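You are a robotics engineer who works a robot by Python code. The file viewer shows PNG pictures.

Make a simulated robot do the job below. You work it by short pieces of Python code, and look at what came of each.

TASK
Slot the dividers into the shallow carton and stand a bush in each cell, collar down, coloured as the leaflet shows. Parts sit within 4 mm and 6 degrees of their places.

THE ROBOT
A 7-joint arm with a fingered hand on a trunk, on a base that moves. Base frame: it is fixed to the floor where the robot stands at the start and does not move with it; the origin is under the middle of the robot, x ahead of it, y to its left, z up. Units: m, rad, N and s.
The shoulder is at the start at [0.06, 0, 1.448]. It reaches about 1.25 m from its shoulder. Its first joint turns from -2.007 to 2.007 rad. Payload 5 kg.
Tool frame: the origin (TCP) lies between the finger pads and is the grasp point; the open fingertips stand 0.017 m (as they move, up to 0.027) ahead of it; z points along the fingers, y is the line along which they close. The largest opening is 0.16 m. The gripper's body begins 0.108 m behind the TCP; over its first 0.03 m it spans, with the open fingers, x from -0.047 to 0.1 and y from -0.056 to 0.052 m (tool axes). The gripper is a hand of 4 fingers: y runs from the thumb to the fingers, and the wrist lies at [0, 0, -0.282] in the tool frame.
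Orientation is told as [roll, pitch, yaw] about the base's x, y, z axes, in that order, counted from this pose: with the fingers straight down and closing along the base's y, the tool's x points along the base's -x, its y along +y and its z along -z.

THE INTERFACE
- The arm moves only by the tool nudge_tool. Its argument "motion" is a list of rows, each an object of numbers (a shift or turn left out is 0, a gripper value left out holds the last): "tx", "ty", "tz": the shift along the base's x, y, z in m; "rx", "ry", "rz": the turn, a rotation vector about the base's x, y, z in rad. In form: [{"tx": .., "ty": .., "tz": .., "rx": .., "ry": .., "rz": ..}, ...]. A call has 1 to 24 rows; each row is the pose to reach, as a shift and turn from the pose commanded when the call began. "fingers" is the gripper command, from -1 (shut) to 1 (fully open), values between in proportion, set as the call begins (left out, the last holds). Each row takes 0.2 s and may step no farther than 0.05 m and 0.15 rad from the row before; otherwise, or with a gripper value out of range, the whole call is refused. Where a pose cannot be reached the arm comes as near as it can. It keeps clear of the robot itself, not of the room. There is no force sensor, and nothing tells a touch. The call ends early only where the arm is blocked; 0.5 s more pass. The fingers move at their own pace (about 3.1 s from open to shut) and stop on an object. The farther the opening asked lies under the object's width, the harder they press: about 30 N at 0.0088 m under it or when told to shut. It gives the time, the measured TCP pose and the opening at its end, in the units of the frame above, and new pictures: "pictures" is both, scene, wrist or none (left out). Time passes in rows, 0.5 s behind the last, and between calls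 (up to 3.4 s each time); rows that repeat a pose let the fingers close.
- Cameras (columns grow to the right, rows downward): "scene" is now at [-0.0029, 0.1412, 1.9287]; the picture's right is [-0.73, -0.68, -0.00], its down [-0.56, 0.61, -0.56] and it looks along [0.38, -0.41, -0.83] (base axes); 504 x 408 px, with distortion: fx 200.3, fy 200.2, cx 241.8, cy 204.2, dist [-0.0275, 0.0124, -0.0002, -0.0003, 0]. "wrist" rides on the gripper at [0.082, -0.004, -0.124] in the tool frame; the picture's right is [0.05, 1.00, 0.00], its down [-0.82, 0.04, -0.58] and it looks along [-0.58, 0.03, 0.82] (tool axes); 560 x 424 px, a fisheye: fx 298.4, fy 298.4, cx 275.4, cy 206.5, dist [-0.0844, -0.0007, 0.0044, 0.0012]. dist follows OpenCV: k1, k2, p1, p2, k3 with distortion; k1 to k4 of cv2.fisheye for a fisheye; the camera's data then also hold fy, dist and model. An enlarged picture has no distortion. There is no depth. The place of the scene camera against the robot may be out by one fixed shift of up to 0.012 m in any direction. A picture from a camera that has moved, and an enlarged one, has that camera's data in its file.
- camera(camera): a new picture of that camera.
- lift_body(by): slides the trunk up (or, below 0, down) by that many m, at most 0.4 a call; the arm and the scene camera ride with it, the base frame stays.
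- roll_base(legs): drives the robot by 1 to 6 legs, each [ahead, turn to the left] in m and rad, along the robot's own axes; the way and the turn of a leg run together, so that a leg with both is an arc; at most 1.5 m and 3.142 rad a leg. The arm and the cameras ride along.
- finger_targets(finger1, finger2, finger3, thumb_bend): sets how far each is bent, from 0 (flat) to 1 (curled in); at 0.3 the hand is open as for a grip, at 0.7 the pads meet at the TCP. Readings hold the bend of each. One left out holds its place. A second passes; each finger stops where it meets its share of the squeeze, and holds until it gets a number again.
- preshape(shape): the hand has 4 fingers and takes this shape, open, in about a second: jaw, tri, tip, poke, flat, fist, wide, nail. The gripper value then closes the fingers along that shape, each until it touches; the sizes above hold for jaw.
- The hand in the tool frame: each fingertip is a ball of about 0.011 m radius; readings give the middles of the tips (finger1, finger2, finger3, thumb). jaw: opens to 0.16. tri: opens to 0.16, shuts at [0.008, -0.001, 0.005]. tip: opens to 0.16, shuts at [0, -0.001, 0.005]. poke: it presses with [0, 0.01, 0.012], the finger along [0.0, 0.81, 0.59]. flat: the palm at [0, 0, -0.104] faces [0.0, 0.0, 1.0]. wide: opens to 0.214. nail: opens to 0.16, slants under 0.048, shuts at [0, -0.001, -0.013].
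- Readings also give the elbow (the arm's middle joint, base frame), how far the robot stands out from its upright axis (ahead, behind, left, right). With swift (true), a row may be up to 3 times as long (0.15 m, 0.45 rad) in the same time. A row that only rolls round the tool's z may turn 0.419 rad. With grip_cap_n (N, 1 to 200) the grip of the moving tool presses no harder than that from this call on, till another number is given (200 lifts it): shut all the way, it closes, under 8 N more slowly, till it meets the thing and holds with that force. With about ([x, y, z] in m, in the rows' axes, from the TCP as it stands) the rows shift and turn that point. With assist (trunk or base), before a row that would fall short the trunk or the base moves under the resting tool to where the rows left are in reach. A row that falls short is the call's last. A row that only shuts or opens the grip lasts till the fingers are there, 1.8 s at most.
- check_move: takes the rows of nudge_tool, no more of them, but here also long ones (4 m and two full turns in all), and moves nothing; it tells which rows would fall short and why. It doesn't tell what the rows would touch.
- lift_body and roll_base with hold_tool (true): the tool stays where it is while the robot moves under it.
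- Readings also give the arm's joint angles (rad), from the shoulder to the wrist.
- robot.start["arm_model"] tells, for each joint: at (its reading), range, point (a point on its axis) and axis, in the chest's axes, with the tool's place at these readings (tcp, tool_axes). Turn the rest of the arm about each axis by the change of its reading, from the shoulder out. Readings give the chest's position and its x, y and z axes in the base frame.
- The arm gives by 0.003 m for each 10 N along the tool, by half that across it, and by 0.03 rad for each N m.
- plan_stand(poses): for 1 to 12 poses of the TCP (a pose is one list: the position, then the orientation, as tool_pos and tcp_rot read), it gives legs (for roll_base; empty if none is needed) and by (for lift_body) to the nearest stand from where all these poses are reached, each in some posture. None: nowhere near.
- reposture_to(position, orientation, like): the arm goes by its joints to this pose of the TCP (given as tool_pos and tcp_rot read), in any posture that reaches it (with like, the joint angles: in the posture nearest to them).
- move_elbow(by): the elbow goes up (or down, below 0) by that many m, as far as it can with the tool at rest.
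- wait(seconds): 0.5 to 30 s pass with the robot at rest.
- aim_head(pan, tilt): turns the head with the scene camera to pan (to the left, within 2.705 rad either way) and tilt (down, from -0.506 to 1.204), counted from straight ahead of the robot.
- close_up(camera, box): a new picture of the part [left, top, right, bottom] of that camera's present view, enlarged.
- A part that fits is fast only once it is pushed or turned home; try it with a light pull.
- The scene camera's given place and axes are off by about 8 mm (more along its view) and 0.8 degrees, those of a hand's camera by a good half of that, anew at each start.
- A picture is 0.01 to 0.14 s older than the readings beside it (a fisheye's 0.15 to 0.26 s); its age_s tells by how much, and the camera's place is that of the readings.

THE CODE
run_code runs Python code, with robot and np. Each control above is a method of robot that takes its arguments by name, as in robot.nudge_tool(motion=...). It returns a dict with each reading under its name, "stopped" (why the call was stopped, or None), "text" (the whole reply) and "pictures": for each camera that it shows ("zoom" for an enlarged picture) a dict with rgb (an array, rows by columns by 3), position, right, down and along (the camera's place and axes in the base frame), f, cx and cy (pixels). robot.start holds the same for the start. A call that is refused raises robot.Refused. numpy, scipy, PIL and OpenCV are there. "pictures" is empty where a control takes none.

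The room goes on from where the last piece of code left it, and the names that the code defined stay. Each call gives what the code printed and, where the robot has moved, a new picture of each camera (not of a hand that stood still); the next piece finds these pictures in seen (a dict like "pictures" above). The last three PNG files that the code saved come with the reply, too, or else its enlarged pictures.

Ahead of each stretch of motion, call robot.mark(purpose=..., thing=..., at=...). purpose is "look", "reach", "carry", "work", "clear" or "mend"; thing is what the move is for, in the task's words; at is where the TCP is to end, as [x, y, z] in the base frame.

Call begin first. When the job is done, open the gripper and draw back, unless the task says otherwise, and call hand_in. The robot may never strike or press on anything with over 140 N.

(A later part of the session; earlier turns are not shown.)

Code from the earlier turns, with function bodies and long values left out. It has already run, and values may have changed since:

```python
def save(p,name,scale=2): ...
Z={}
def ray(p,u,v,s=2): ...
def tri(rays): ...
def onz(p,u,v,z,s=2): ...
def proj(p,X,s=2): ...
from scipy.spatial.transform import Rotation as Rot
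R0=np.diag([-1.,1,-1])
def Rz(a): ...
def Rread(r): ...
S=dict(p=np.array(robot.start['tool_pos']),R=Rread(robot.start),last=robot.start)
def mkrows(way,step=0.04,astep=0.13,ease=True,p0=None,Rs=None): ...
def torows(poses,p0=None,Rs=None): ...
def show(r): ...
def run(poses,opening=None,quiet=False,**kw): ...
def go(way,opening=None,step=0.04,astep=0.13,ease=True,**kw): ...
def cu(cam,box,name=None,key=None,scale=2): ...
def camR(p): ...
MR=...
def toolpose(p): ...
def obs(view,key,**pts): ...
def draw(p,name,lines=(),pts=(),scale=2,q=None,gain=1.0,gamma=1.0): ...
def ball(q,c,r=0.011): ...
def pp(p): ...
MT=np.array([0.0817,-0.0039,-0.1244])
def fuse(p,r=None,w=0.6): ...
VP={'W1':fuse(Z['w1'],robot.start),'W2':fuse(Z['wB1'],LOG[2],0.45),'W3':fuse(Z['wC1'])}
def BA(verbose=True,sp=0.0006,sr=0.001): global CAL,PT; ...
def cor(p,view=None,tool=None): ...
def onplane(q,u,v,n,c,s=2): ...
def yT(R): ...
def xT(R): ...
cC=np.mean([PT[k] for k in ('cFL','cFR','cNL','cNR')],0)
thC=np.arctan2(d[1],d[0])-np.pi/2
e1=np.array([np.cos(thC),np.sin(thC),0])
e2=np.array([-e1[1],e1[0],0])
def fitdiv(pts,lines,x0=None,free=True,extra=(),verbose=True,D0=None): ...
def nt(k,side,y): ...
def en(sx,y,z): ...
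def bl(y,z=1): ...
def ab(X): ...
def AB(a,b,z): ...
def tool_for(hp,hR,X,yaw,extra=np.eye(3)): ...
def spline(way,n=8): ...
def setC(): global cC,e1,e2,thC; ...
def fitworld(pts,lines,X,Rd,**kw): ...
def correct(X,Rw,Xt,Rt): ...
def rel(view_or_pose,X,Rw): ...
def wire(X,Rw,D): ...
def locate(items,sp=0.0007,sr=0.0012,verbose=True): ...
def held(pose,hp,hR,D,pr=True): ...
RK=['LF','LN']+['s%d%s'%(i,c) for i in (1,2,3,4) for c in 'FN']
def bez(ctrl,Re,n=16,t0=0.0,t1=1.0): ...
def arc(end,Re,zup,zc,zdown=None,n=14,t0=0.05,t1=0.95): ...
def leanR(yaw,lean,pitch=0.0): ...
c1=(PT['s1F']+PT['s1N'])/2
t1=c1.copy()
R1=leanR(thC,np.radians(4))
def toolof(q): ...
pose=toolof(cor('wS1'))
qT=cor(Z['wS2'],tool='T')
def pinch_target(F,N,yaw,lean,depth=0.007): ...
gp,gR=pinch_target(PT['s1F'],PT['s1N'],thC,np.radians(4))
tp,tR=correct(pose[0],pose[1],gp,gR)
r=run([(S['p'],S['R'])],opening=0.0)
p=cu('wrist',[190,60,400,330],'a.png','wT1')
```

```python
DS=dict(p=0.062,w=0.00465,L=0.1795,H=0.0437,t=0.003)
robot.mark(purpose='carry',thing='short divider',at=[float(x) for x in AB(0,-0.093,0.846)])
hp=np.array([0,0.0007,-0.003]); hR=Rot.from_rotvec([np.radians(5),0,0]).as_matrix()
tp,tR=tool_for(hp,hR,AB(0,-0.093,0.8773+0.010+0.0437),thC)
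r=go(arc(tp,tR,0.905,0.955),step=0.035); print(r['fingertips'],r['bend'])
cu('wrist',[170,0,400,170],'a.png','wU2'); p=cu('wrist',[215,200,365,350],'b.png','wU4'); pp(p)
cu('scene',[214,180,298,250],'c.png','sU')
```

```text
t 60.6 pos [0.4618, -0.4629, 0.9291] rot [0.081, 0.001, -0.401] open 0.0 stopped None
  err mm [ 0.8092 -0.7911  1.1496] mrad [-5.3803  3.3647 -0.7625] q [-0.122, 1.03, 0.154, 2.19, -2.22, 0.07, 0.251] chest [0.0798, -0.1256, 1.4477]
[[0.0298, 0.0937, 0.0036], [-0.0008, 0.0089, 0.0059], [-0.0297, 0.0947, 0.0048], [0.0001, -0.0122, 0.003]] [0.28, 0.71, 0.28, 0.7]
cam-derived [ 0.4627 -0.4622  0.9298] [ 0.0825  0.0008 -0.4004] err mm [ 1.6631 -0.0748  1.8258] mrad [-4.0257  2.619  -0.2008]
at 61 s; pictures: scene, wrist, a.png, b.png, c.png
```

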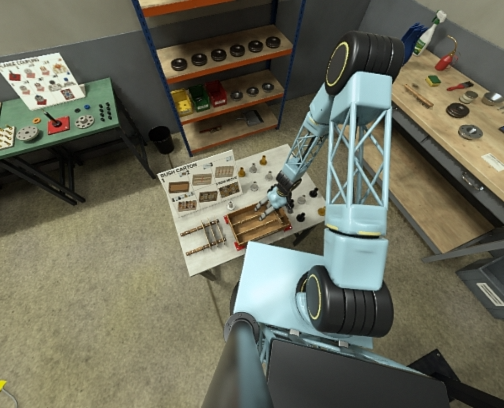

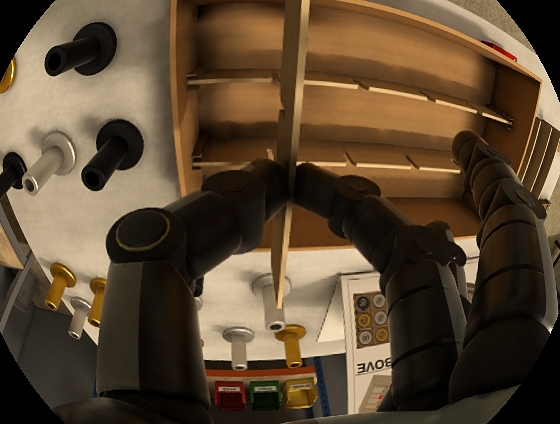

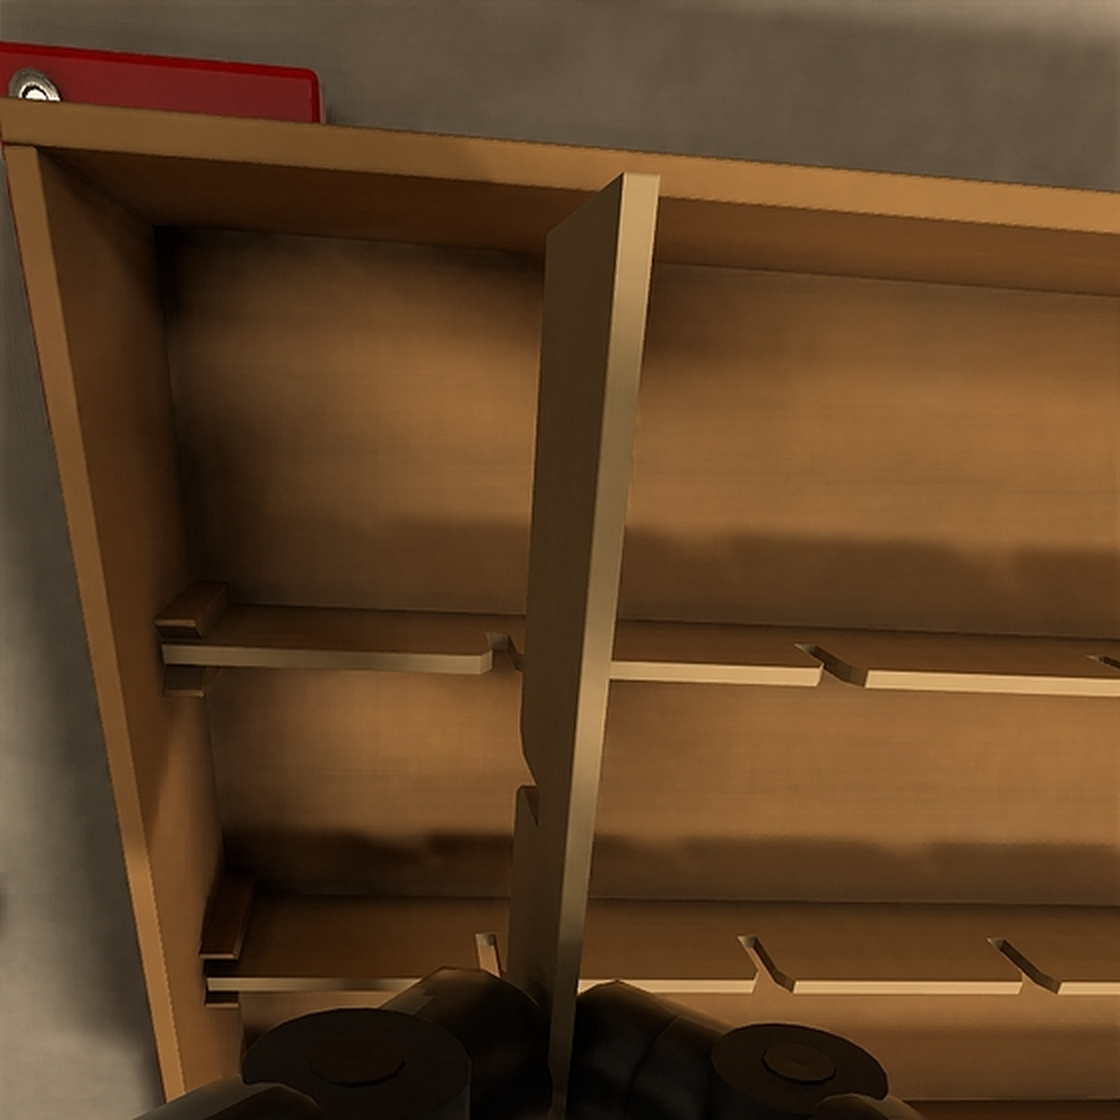

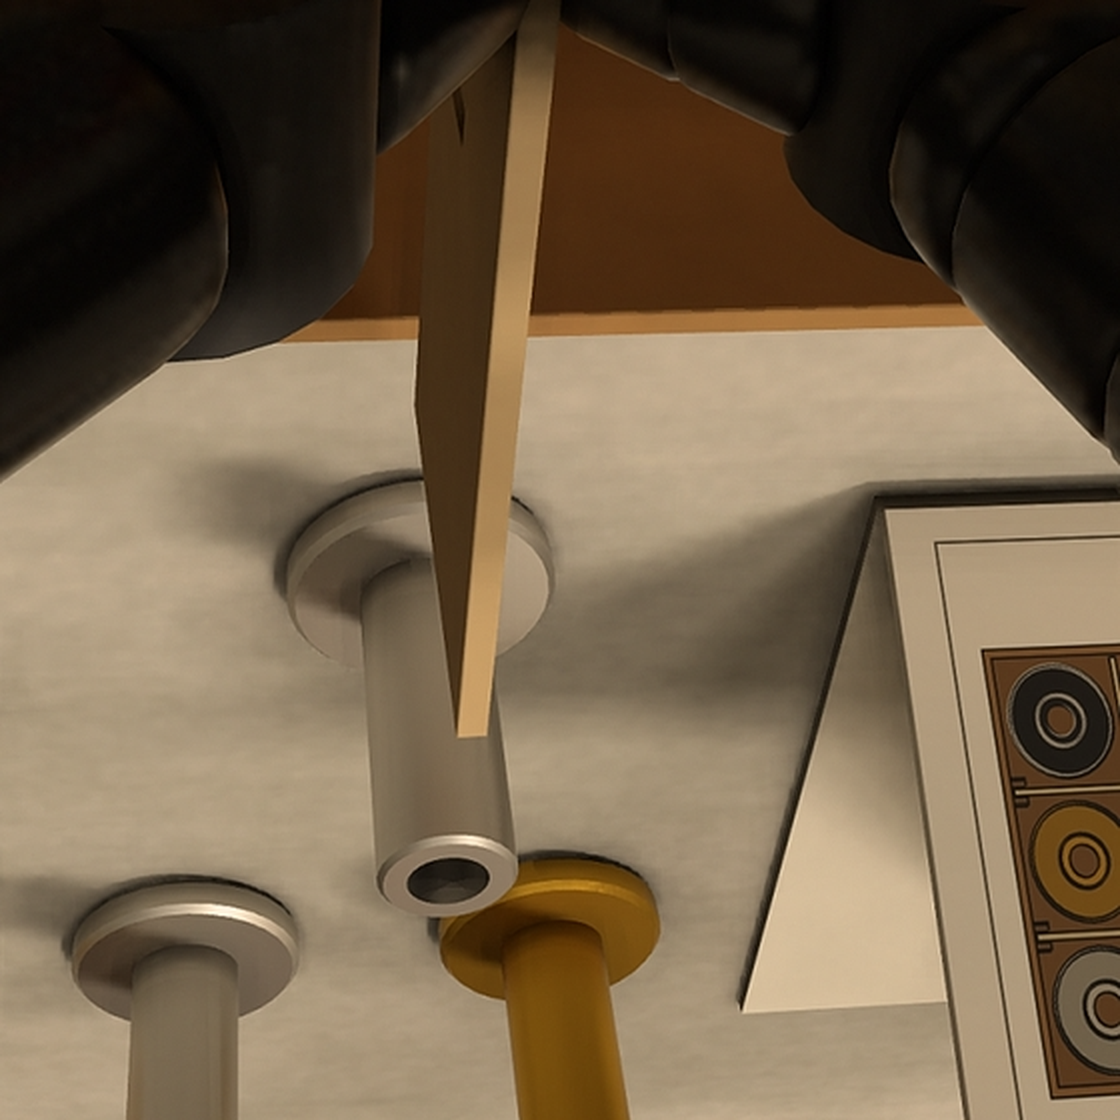

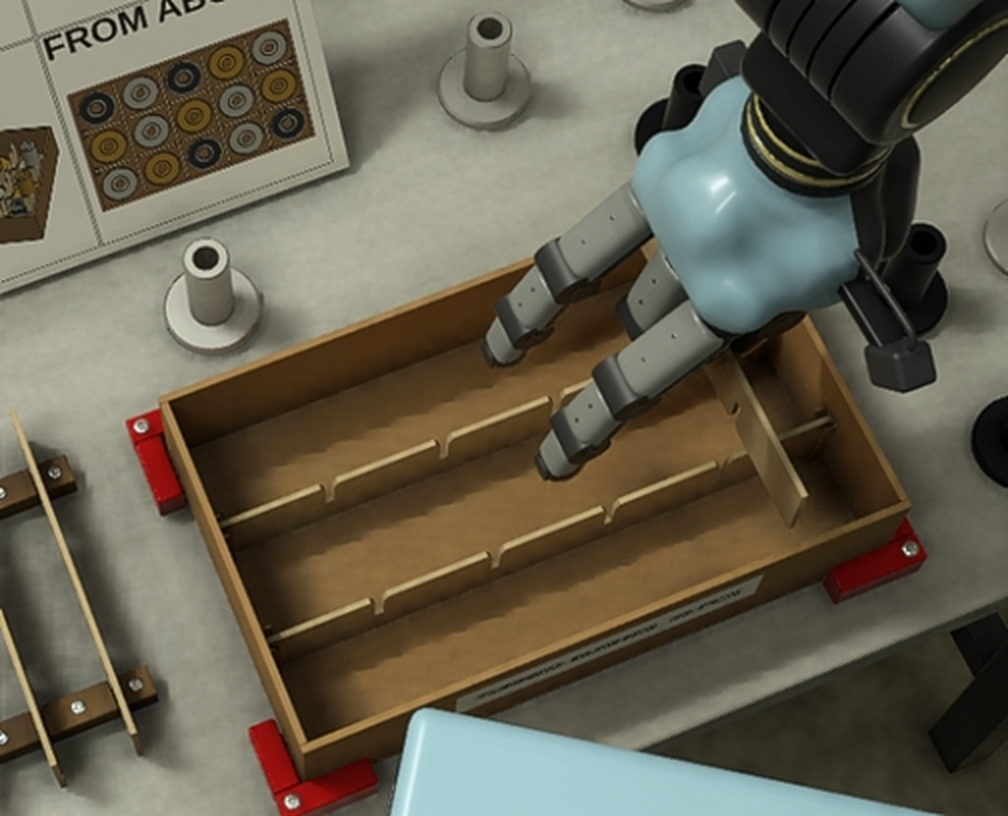

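```python
def nb(k,side,y): return lambda D: np.array([k*D['p']+side*D['w'],y*D['t']/2,D['H']])
qa=cor(Z['wU2'],tool='T'); qb=cor(Z['wU4'],tool='T')
pts=[(qa,en(1,-1,0),624,173),(qa,en(1,1,0),659,175),(qa,en(1,-1,1),547,234),(qb,en(-1,-1,0),456,737),(qb,en(-1,1,0),486,736),(qb,en(-1,-1,1),414,405),(qa,nb(.5,1,-1),523,752),(qa,nb(.5,-1,-1),517,792)]
hp,hR,D=fitdiv(pts,[],D0=DS)
cu('wrist',[20,20,200,230],'a.png','wU5')
pose=fuse(Z['wU2']); X,Rw=held(pose,hp,hR,D)
def report(pose,items):
    for name,key,u,v,z in items: print(name,ab(onz(cor(Z[key],tool=pose),u,v,z)))
zr=cC[2]; zt=0.8489
report(pose,[('near inner','wU2',580,187,zr),('near outer','wU2',580,148,zr),('near inner','wU2',1100,229,zr),('far inner','wU4',380,317,zr),('far outer','wU4',380,340,zr),('far inner','wU4',900,305,zr),('right inner','wU2',38,148,zr),
('near notch R1','wU2',479,665,zt),('near notch2a','wU2',817,677,zt),('near notch2b','wU2',866,679,zt),('near end','wU2',163,654,zt),('far end','wU2',207,985,zt),('far notch2a','wU2',753,986,zt),('far notch2b','wU2',794,987,zt),('E','wU4',448,881,0.8675)])
print(ab(PT['E']))
```

```text
pos mm [-2.2208  0.7494 -4.483 ] rot deg [ 5.9087  1.0594 -0.1567] sd [0.295  0.0959 0.6418] [0.1924 0.2849 0.0553] 
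dims {'p': np.float64(0.06113), 'w': np.float64(0.00311), 'L': np.float64(0.18165), 'H': np.float64(0.04372), 't': np.float64(0.00293)} rms 1.3667329903939844 max 3.073919501962543
end 1 top [-0.0873 -0.0933  0.9357] bottom [-0.0882 -0.0943  0.8919]
end -1 top [ 0.0943 -0.0928  0.9321] bottom [ 0.0934 -0.0938  0.8884]
near inner [-0.0938 -0.0905  0.8773]
near outer [-0.0972 -0.0908  0.8773]
near inner [-0.0937 -0.0229  0.8773]
far inner [ 0.0896 -0.0989  0.8773]
far outer [ 0.0935 -0.0988  0.8773]
far inner [ 0.0897 -0.0344  0.8773]
right inner [-0.0935 -0.1543  0.8773]
near notch R1 [-0.0336 -0.099   0.8489]
near notch2a [-0.0335 -0.0368  0.8489]
near notch2b [-0.0335 -0.0274  0.8489]
near end [-0.0337 -0.1537  0.8489]
far end [ 0.0302 -0.1538  0.8489]
far notch2a [ 0.0299 -0.0365  0.8489]
far notch2b [ 0.0301 -0.0271  0.8489]
E [ 0.2302 -0.083   0.8675]
[ 0.2305 -0.0823  0.8671]
at 61 s; pictures: a.png
```

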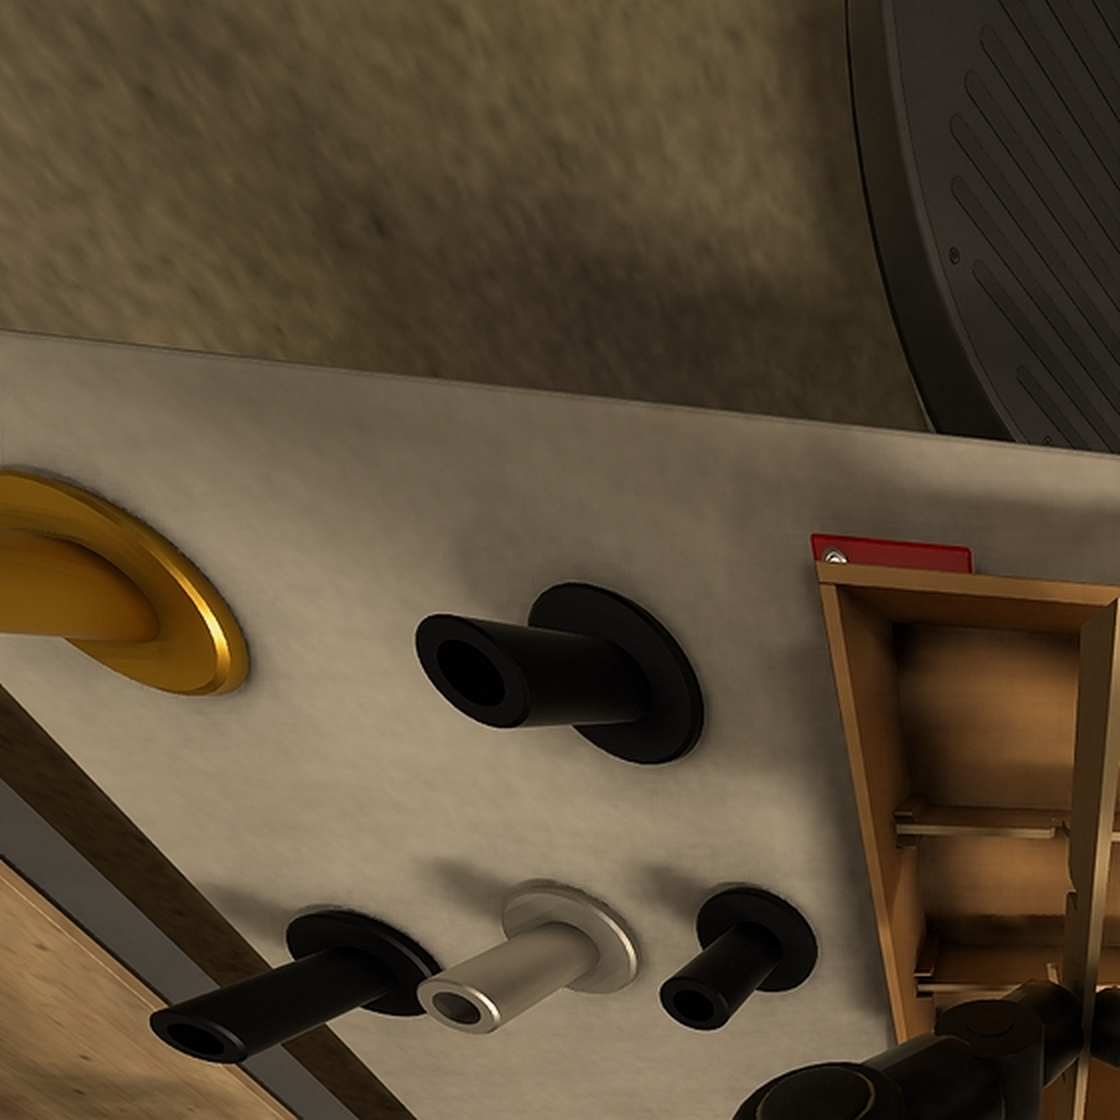

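```python
pts=[(qa,en(1,-1,0),624,173),(qa,en(1,1,0),659,175),(qa,en(1,-1,1),547,234),(qb,en(-1,-1,0),456,737),(qb,en(-1,1,0),486,736),(qb,en(-1,-1,1),414,405),(qa,nb(.5,-1,-1),517,792)]
hp,hR,D=fitdiv(pts,[(qa,bl(-1),523,650),(qa,bl(-1,0),561,950),(qa,bl(1,0),582,950)],D0=DS)
pose=locate([(Z['wU4'],PT['E'],448,881),(Z['wU5'],PT['N'],470,674),(Z['wU5'],PT['M'],694,1004),(Z['wU5'],PT['L'],459,1007),(Z['wU5'],PT['K'],196,1039)])
X,Rw=held(pose,hp,hR,D)
report(pose,[('near inner','wU2',580,187,zr),('near outer','wU2',580,148,zr),('far inner','wU4',380,317,zr),('far outer','wU4',380,340,zr),('right inner','wU2',38,148,zr),
('near notch R1','wU2',479,665,zt),('near notch2a','wU2',817,677,zt),('near notch2b','wU2',866,679,zt),('far notch2a','wU2',753,986,zt),('far notch2b','wU2',794,987,zt)])
q=cor(Z['sU'],view='S4'); print([ab(onz(q,*uv,zr)) for uv in [(159,397),(302,749),(911,504)]],[ab(onz(q,*uv,0.825)) for uv in [(141,426),(292,802),(910,549)]],[ab(PT[k]) for k in ('sFL','sNL','sNR')])
print(ab(onz(q,805,496,0.935)),ab(onz(q,793,526,0.891)))
```

```text
pos mm [-0.7992  0.792  -4.8667] rot deg [ 6.2456  0.2573 -0.0552] sd [0.3644 0.0874 0.638 ] [0.1784 0.3141 0.0587] 
dims {'p': np.float64(0.06198), 'w': np.float64(0.00475), 'L': np.float64(0.1795), 'H': np.float64(0.04389), 't': np.float64(0.00283)} rms 0.4969796610912304 max 2.0308332801643796
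locate d [ 0.9457  0.1936 -0.4877  0.2295 -0.0561  0.4635] max res 1.3509911567774324
end 1 top [-0.0869 -0.0926  0.9343] bottom [-0.0871 -0.0938  0.8904]
end -1 top [ 0.0926 -0.0924  0.9333] bottom [ 0.0924 -0.0936  0.8894]
near inner [-0.0929 -0.09    0.8773]
near outer [-0.0964 -0.0903  0.8773]
far inner [ 0.09   -0.0984  0.8773]
far outer [ 0.0938 -0.0983  0.8773]
right inner [-0.0926 -0.1536  0.8773]
near notch R1 [-0.0329 -0.0985  0.8489]
near notch2a [-0.0328 -0.0364  0.8489]
near notch2b [-0.0328 -0.0271  0.8489]
far notch2a [ 0.0304 -0.0361  0.8489]
far notch2b [ 0.0306 -0.0267  0.8489]
[array([0.0938, 0.1561, 0.8773]), array([-0.095 ,  0.1559,  0.8773]), array([-0.0955, -0.1583,  0.8773])] [array([0.1042, 0.1665, 0.825 ]), array([-0.1044,  0.166 ,  0.825 ]), array([-0.1038, -0.1659,  0.825 ])] [array([0.1043, 0.1663, 0.8246]), array([-0.1039,  0.1661,  0.8246]), array([-0.1039, -0.1657,  0.8246])]
[-0.0877 -0.0944  0.935 ] [-0.0874 -0.0967  0.891 ]
at 61 s; pictures: none, as the robot has not moved
```

```python
DS.update(L=0.180,H=0.0438)
Rd=Rz(thC)@R0
tp,tR=correct(X,Rw,AB(-0.0010,-0.0936,zr+0.0438+0.002),Rd)
r=go([(tp,tR)],step=0.01); print(r['bend'])
cu('wrist',[170,0,400,170],'a.png','wV2'); p=cu('wrist',[215,200,365,350],'b.png','wV4'); pp(p)
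cu('scene',[268,208,292,232],'c.png','sV')
```

```text
t 61.5 pos [0.4594, -0.4616, 0.9169] rot [0.113, -0.01, -0.4] open 0.0 stopped None
  err mm [ 2.2919 -0.131  -0.2741] mrad [-3.106  -3.673   1.3798] q [-0.051, 1.066, 0.202, 2.183, -2.251, 0.093, 0.234] chest [0.0799, -0.1261, 1.4476]
[0.28, 0.71, 0.28, 0.7]
cam-derived [ 0.4601 -0.4618  0.9173] [ 0.1103 -0.0088 -0.4008] err mm [ 2.9687 -0.3459  0.135 ] mrad [-5.116  -1.5164  0.6112]
at 61 s; pictures: scene, wrist, a.png, b.png, c.png
```

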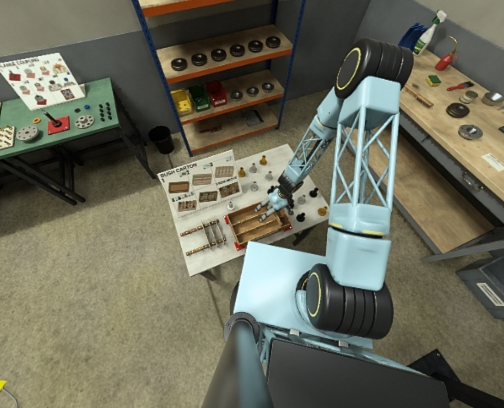

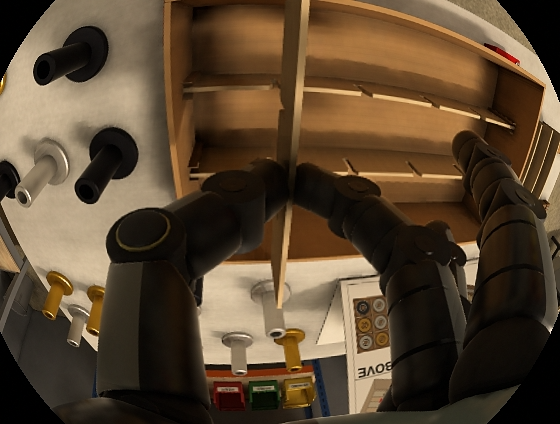

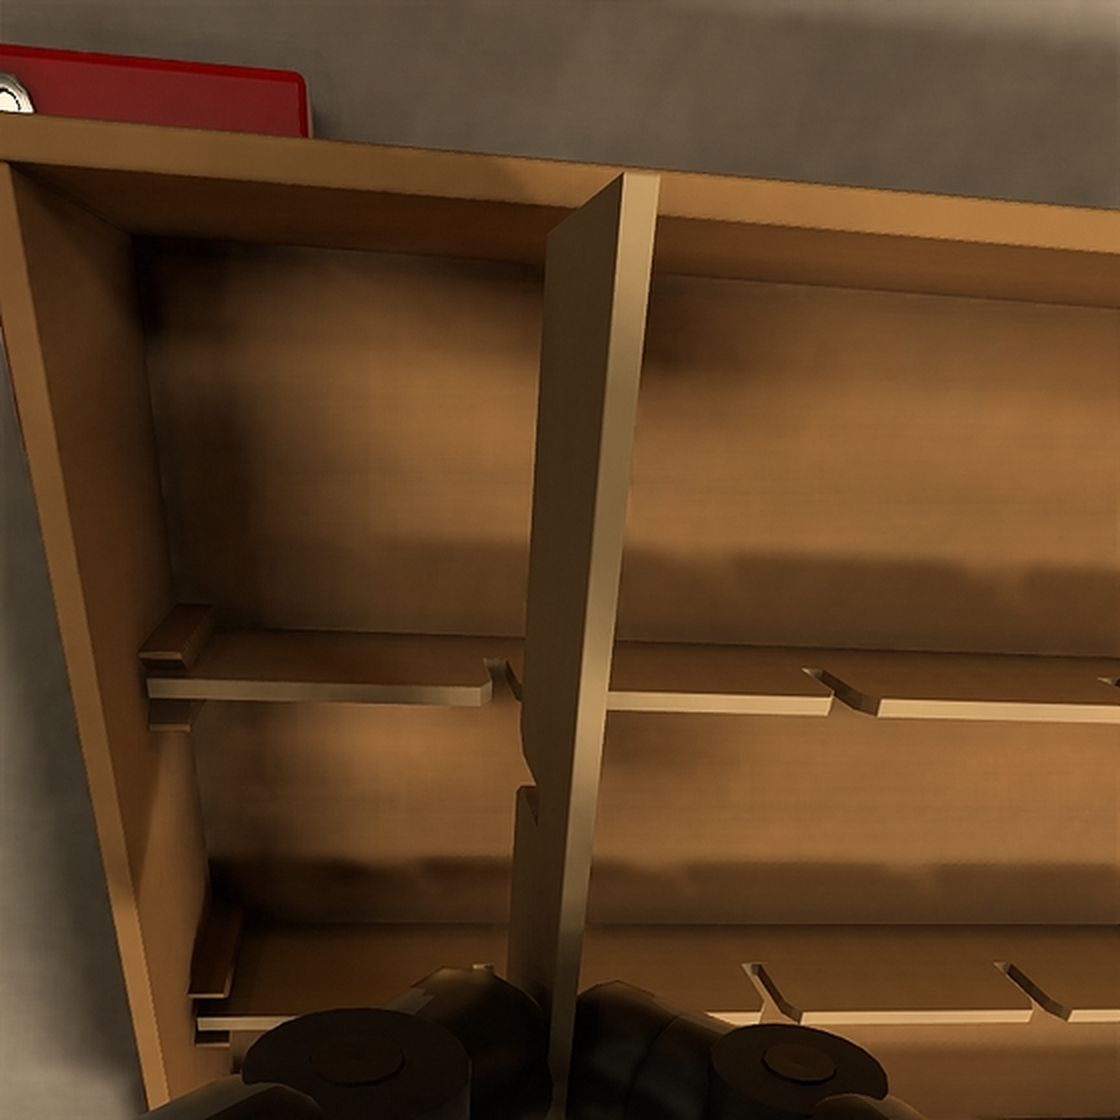

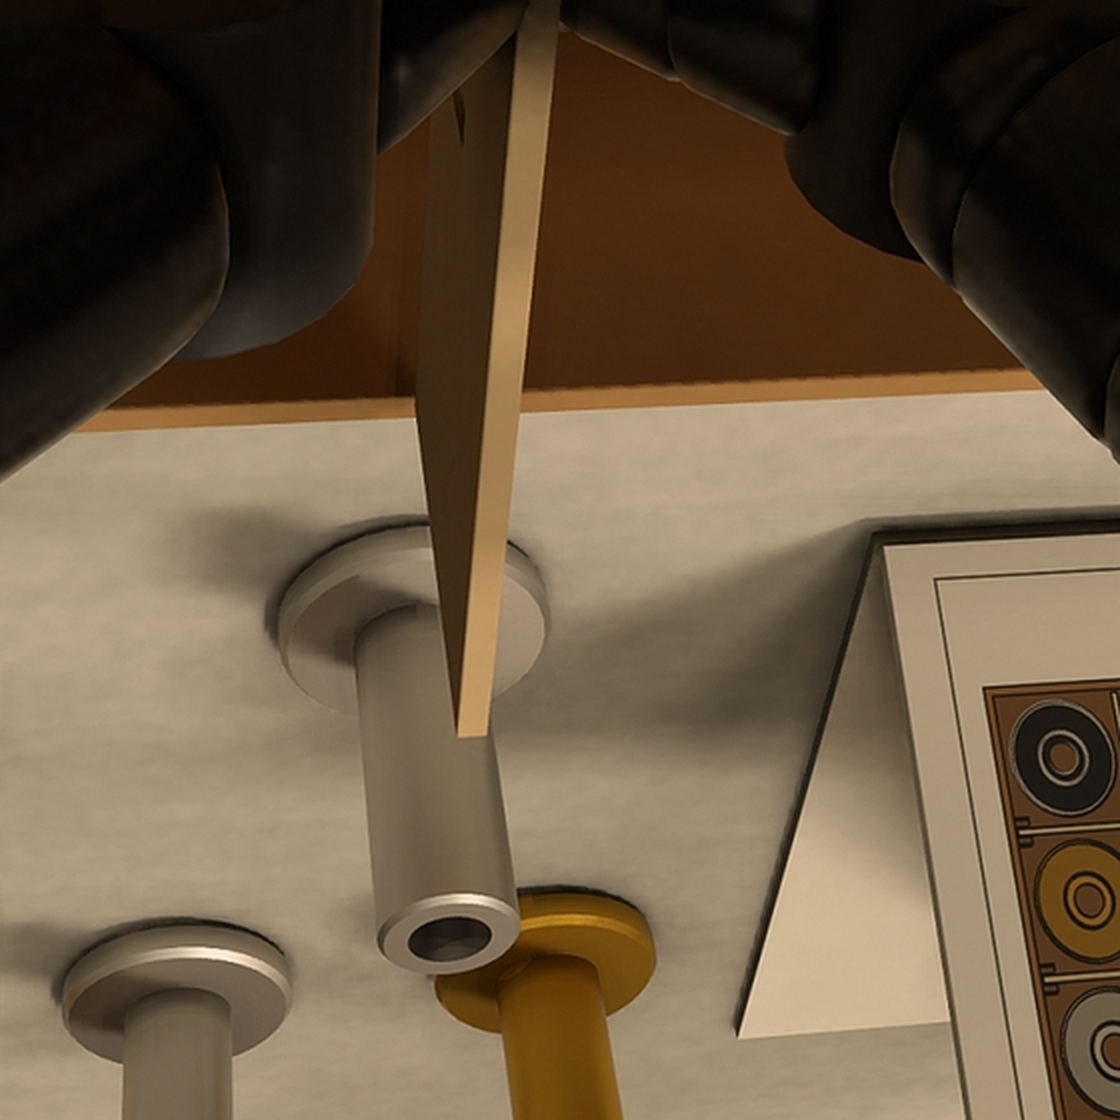

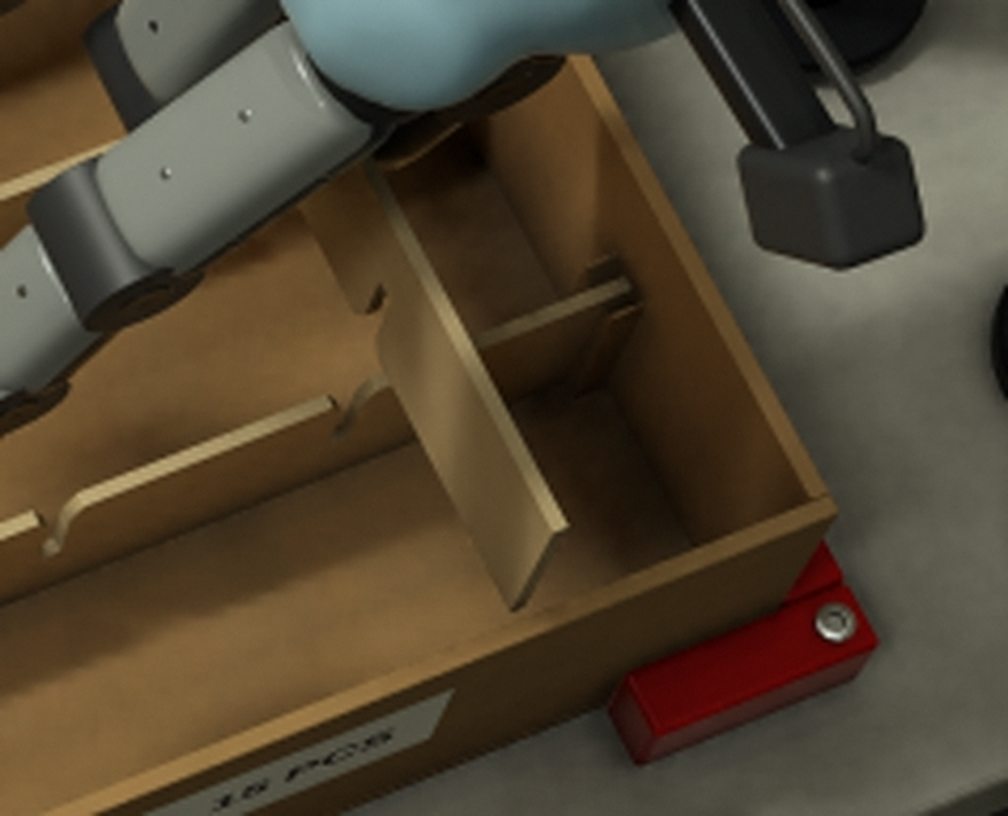

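```python
b0=S['p']-0.0010*e1
r=run([(b0,S['R']),(b0-[0,0,0.004],S['R']),(b0-[0,0,0.010],S['R'])]); print(r['bend'])
cu('wrist',[170,0,400,170],'a.png','wW2'); p=cu('wrist',[215,200,365,350],'b.png','wW4'); pp(p)
```

```text
t 62.6 pos [0.4568, -0.4604, 0.9075] rot [0.111, -0.012, -0.4] open 0.0 stopped None
  err mm [0.6128 0.6793 0.3259] mrad [-5.7277 -4.7345  1.361 ] q [-0.028, 1.093, 0.22, 2.175, -2.262, 0.115, 0.225] chest [0.0803, -0.1257, 1.4476]
[0.28, 0.71, 0.28, 0.7]
cam-derived [ 0.4589 -0.4612  0.9057] [ 0.1114 -0.0101 -0.4005] err mm [ 2.6913 -0.1595 -1.4379] mrad [-4.6565 -3.1334  0.8445]
at 63 s; pictures: scene, wrist, a.png, b.png
```

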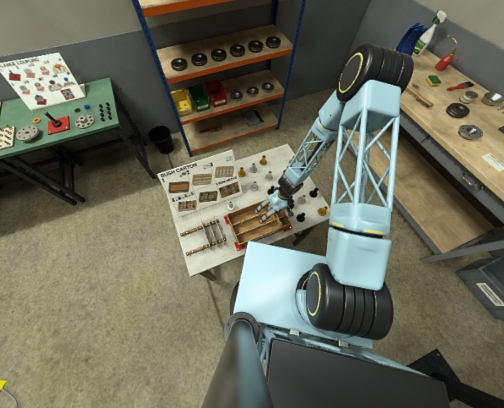

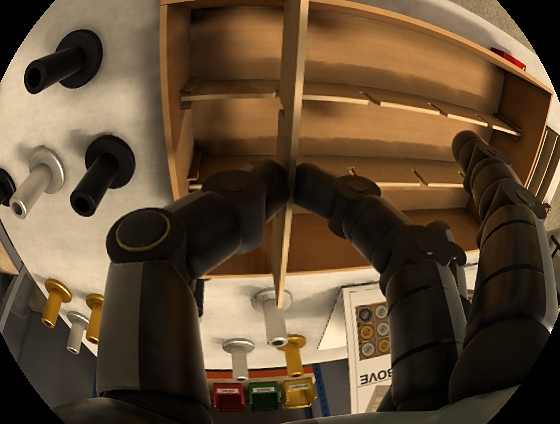

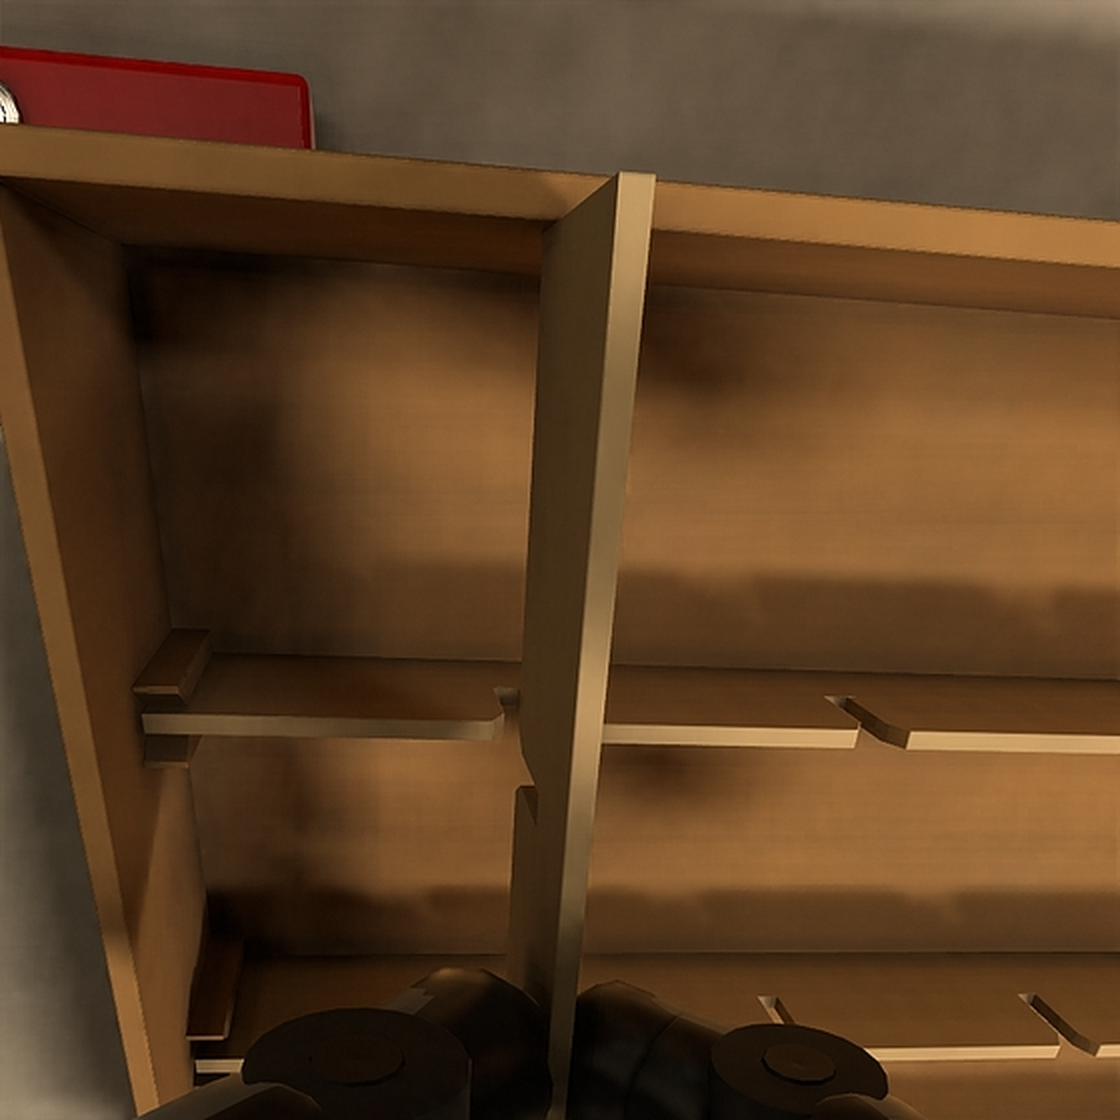

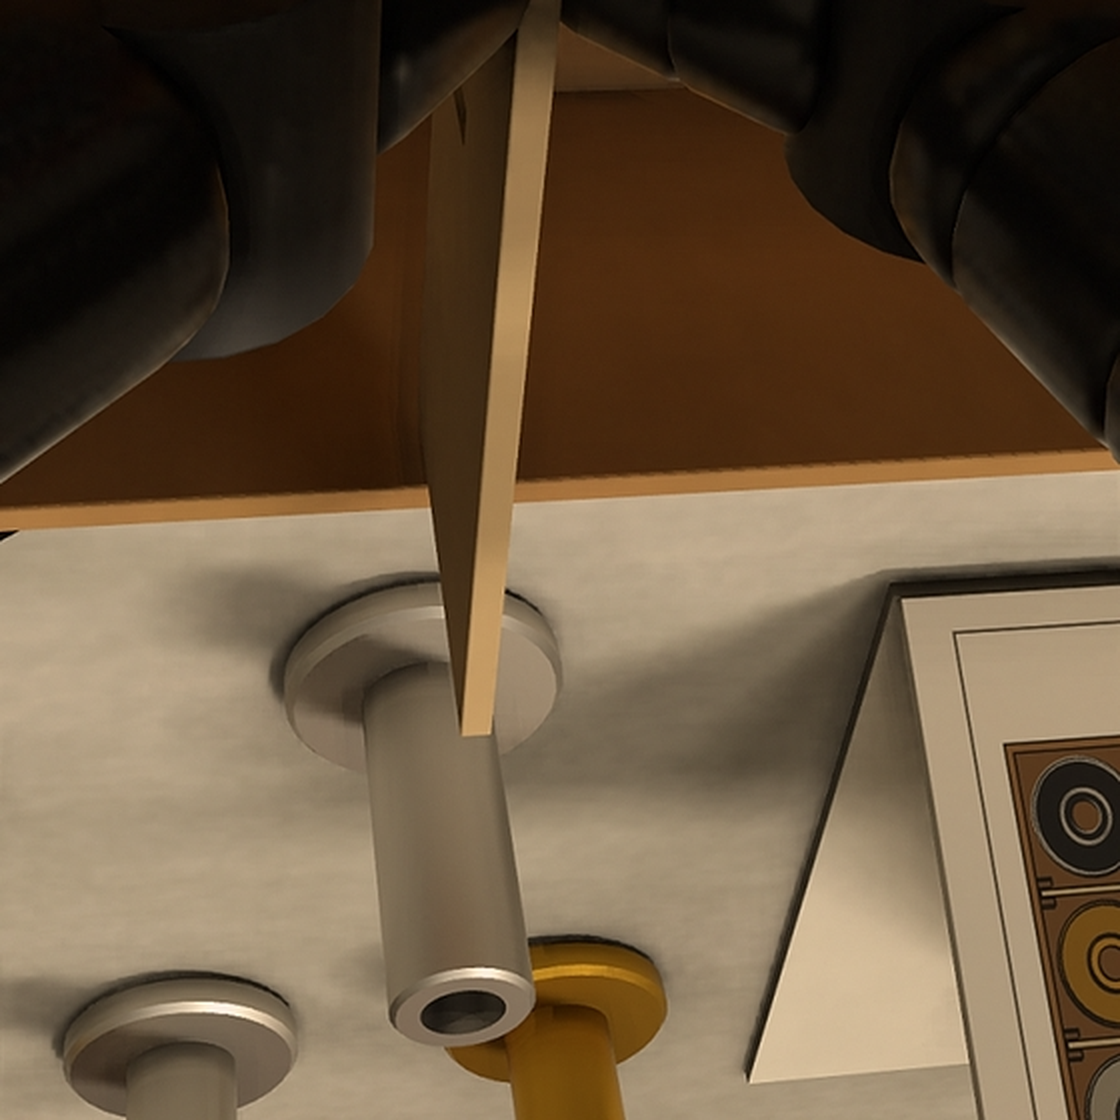

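```python
qa=cor(Z['wW2'],tool='T'); qb=cor(Z['wW4'],tool='T')
hp,hR,D=fitdiv([(qa,en(1,-1,0),620,172),(qa,en(1,1,0),655,174),(qa,en(1,-1,1),543,234),(qb,en(-1,-1,0),461,736),(qb,en(-1,1,0),491,735),(qb,en(-1,-1,1),420,405),(qa,nb(.5,-1,-1),516,792)],[(qa,bl(-1),521,650)],D0=DS,free=False)
pose=locate([(Z['wW4'],PT['E'],464,1011),(Z['wW4'],(AB(0.0938,0,zr),e2),380,506),(Z['wW2'],(AB(-0.0964,0,zr),e2),400,158)])
X,Rw=held(pose,hp,hR,D)
report(pose,[('near inner','wW2',500,216,zr),('far inner','wW4',380,487,zr),('near notch R1','wW2',491,730,zt),('near notch2a','wW2',855,739,zt),('near notch2b','wW2',908,741,zt),('far notch3a','wW2',1057,1052,zt),('far notch3b','wW2',1098,1052,zt)])
```

```text
pos mm [-1.0096  0.8115 -4.569 ] rot deg [ 6.0621  0.3416 -0.3706] sd [0.1545 0.0812 0.373 ] [0.1679 0.2586 0.053 ] 
dims {'p': np.float64(0.062), 'w': np.float64(0.00465), 'L': np.float64(0.18), 'H': np.float64(0.0438), 't': np.float64(0.003)} rms 0.3663373721253931 max 1.150725673735677
locate d [-0.4977 -1.2714 -0.2997  0.0024  0.5315 -0.9277] max res 1.8163091311470894
end 1 top [-0.0926 -0.0951  0.9107] bottom [-0.0924 -0.0949  0.8669]
end -1 top [ 0.0874 -0.094   0.9116] bottom [ 0.0876 -0.0938  0.8678]
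near inner [-0.0926 -0.1025  0.8773]
far inner [ 0.0904 -0.1005  0.8773]
near notch R1 [-0.0327 -0.098   0.8489]
near notch2a [-0.0324 -0.0359  0.8489]
near notch2b [-0.0323 -0.0263  0.8489]
far notch3a [0.0313 0.0264 0.8489]
far notch3b [0.0315 0.0359 0.8489]
at 63 s; pictures: none, as the robot has not moved
```

```python
b0=S['p']+0.0012*e2+0.0008*e1
r=go([(b0-[0,0,0.012],S['R']),(b0-[0,0,0.046],S['R'])],step=0.009)
cu('wrist',[170,0,400,170],'a.png','wX2')
r=robot.finger_targets(finger1=0.0,finger3=0.0); S['last']=r; print(r['fingertips'],r['bend'],r['opening'],r['time'])
cu('wrist',[170,0,400,170],'b.png','wX3'); cu('scene',[244,186,298,236],'c.png','sX')
```

```text
t 64.5 pos [0.4582, -0.4611, 0.8618] rot [0.111, -0.012, -0.4] open 0.0 stopped None
  err mm [ 0.8085 -0.8141  0.6259] mrad [-5.7277 -4.7345  1.361 ] q [-0.014, 1.192, 0.23, 2.114, -2.353, 0.155, 0.291] chest [0.0797, -0.1267, 1.4465]
[[0.0293, 0.1218, -0.0127], [-0.0008, 0.0089, 0.0059], [-0.0302, 0.1219, -0.0131], [0.0001, -0.0122, 0.003]] [0.05, 0.71, 0.04, 0.7] 0.1222 65.4
at 65 s; pictures: scene, wrist, a.png, b.png, c.png
```

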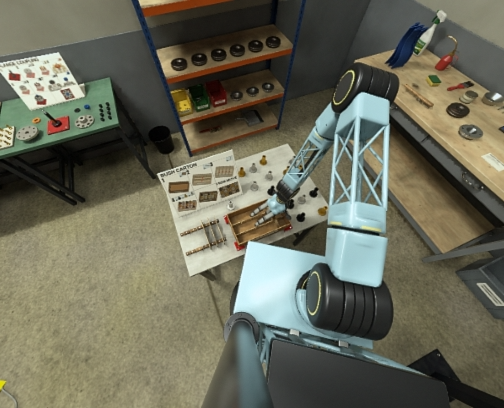

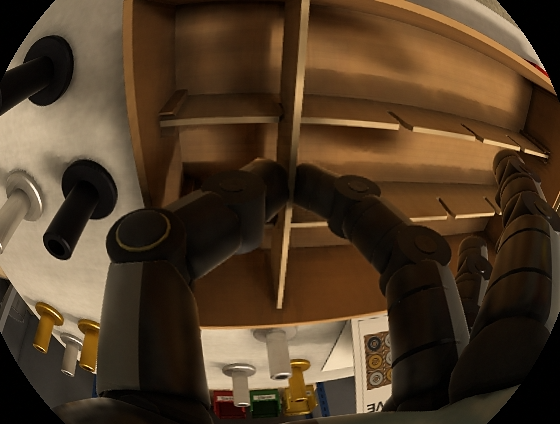

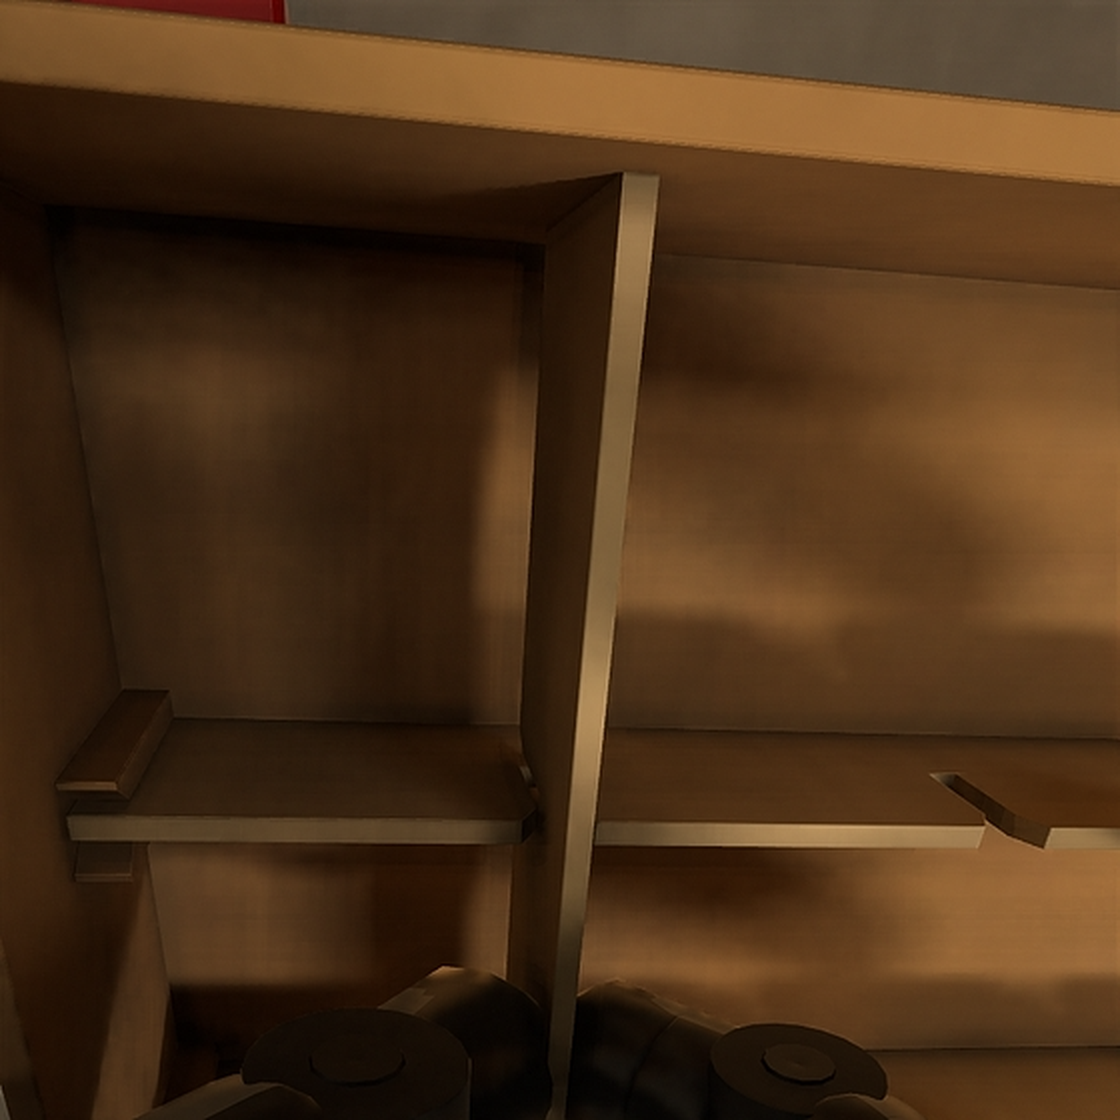

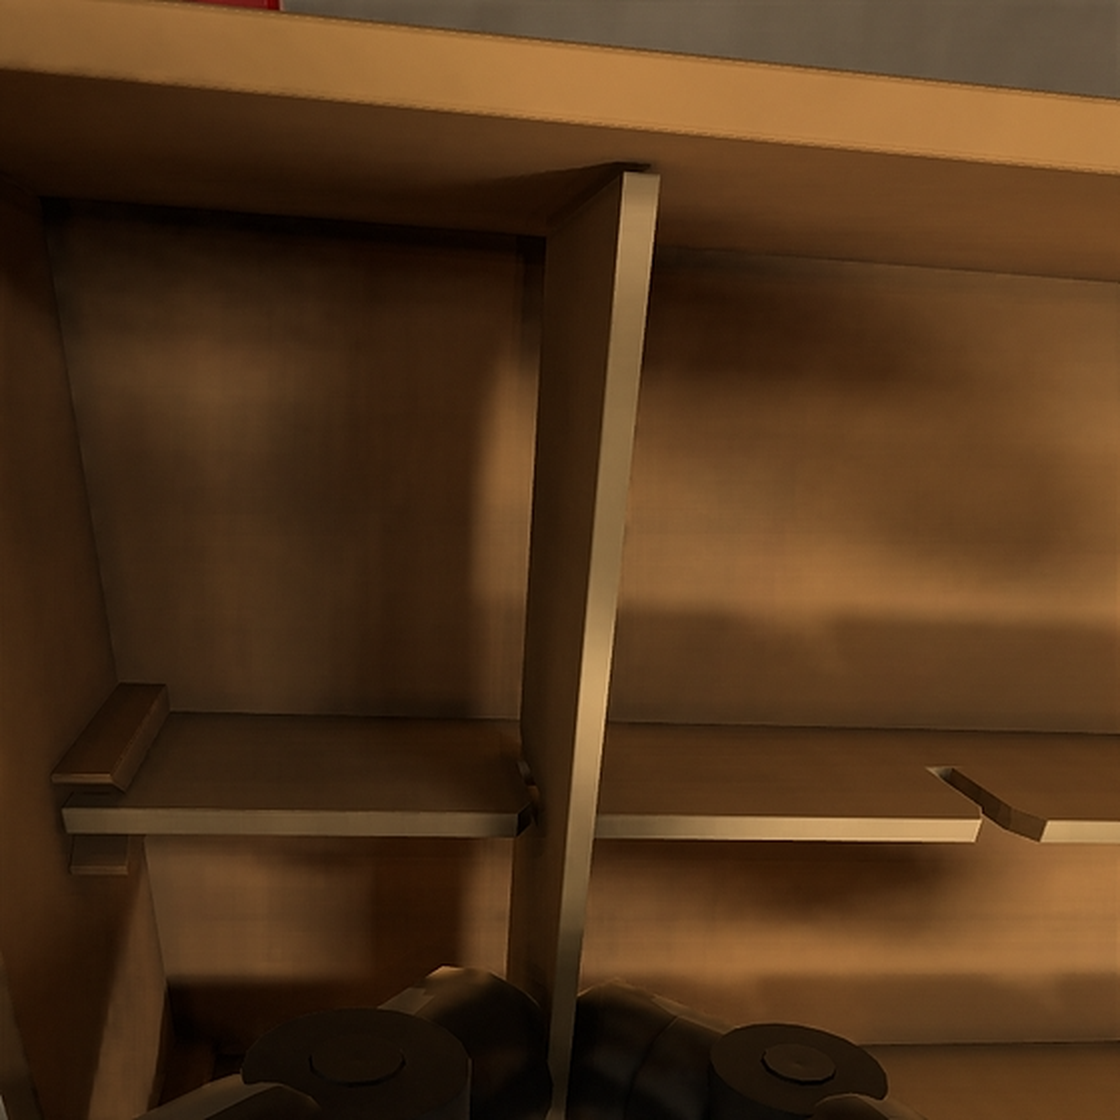

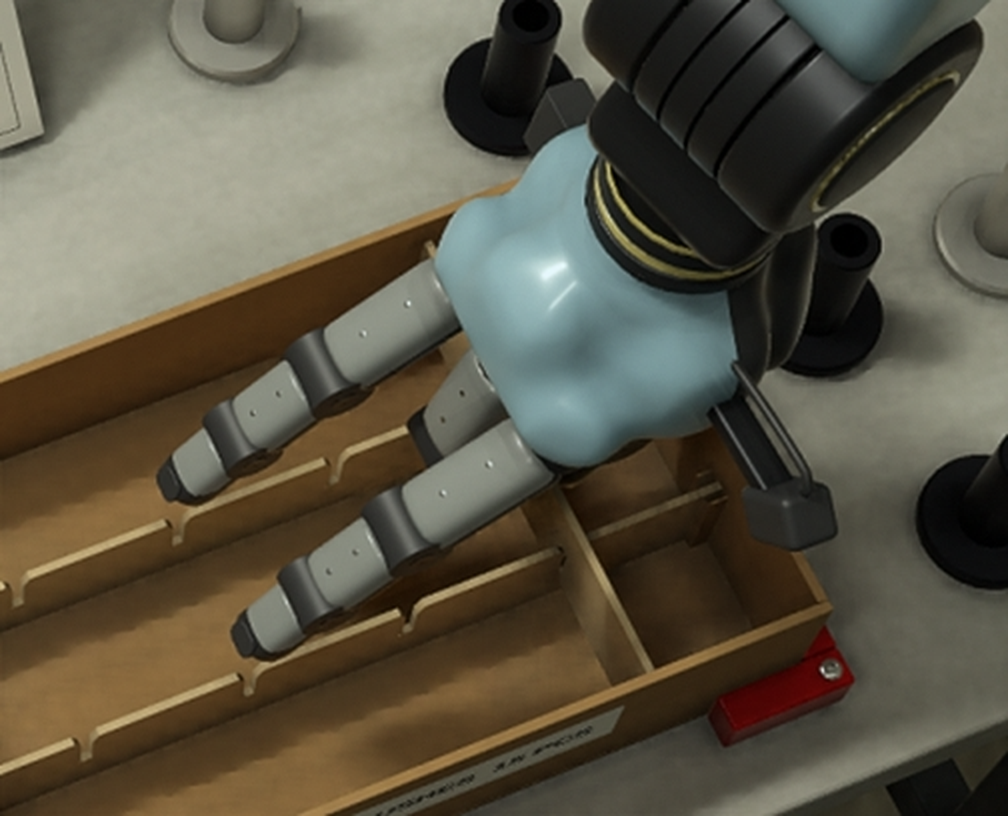

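```python
Ru=Rot.from_rotvec(-0.035*e1).as_matrix()@S['R']; print(S['R']@R0@[0,0,-1]@e2,Ru@R0@[0,0,-1]@e2)
r=go([(S['p']-[0,0,0.0162],Ru)],step=0.008)
cu('wrist',[170,0,400,170],'a.png','wY2')
def FT(**k):
    r=robot.finger_targets(**k); S['last']=r; print('t',r['time'],'tips',r['fingertips'],r['bend'],r['stopped']); return r
robot.mark(purpose='clear',thing='short divider',at=(S['p']+[0,0,0.055]).tolist())
r=FT(finger2=0.67,thumb_bend=0.665)
cu('wrist',[170,0,400,170],'b.png','wY3'); cu('wrist',[215,200,365,350],'c.png','wY4')
```

```text
-0.11417151409173136 -0.07933808630946991
t 66.7 pos [0.457, -0.4615, 0.8464] rot [0.081, -0.007, -0.4] open 0.1227 stopped None
  err mm [-0.3915 -1.2141  1.4259] mrad [ 0.8416 -2.0467  1.2107] q [-0.028, 1.223, 0.229, 2.098, -2.346, 0.195, 0.293] chest [0.08, -0.1265, 1.4465]
t 67.9 tips [[0.0295, 0.1221, -0.0132], [0.0001, 0.0161, 0.0071], [-0.0301, 0.1266, -0.0165], [0.0001, -0.0246, 0.0056]] [0.03, 0.67, 0.0, 0.65] None
at 68 s; pictures: scene, wrist, a.png, b.png, c.png
```

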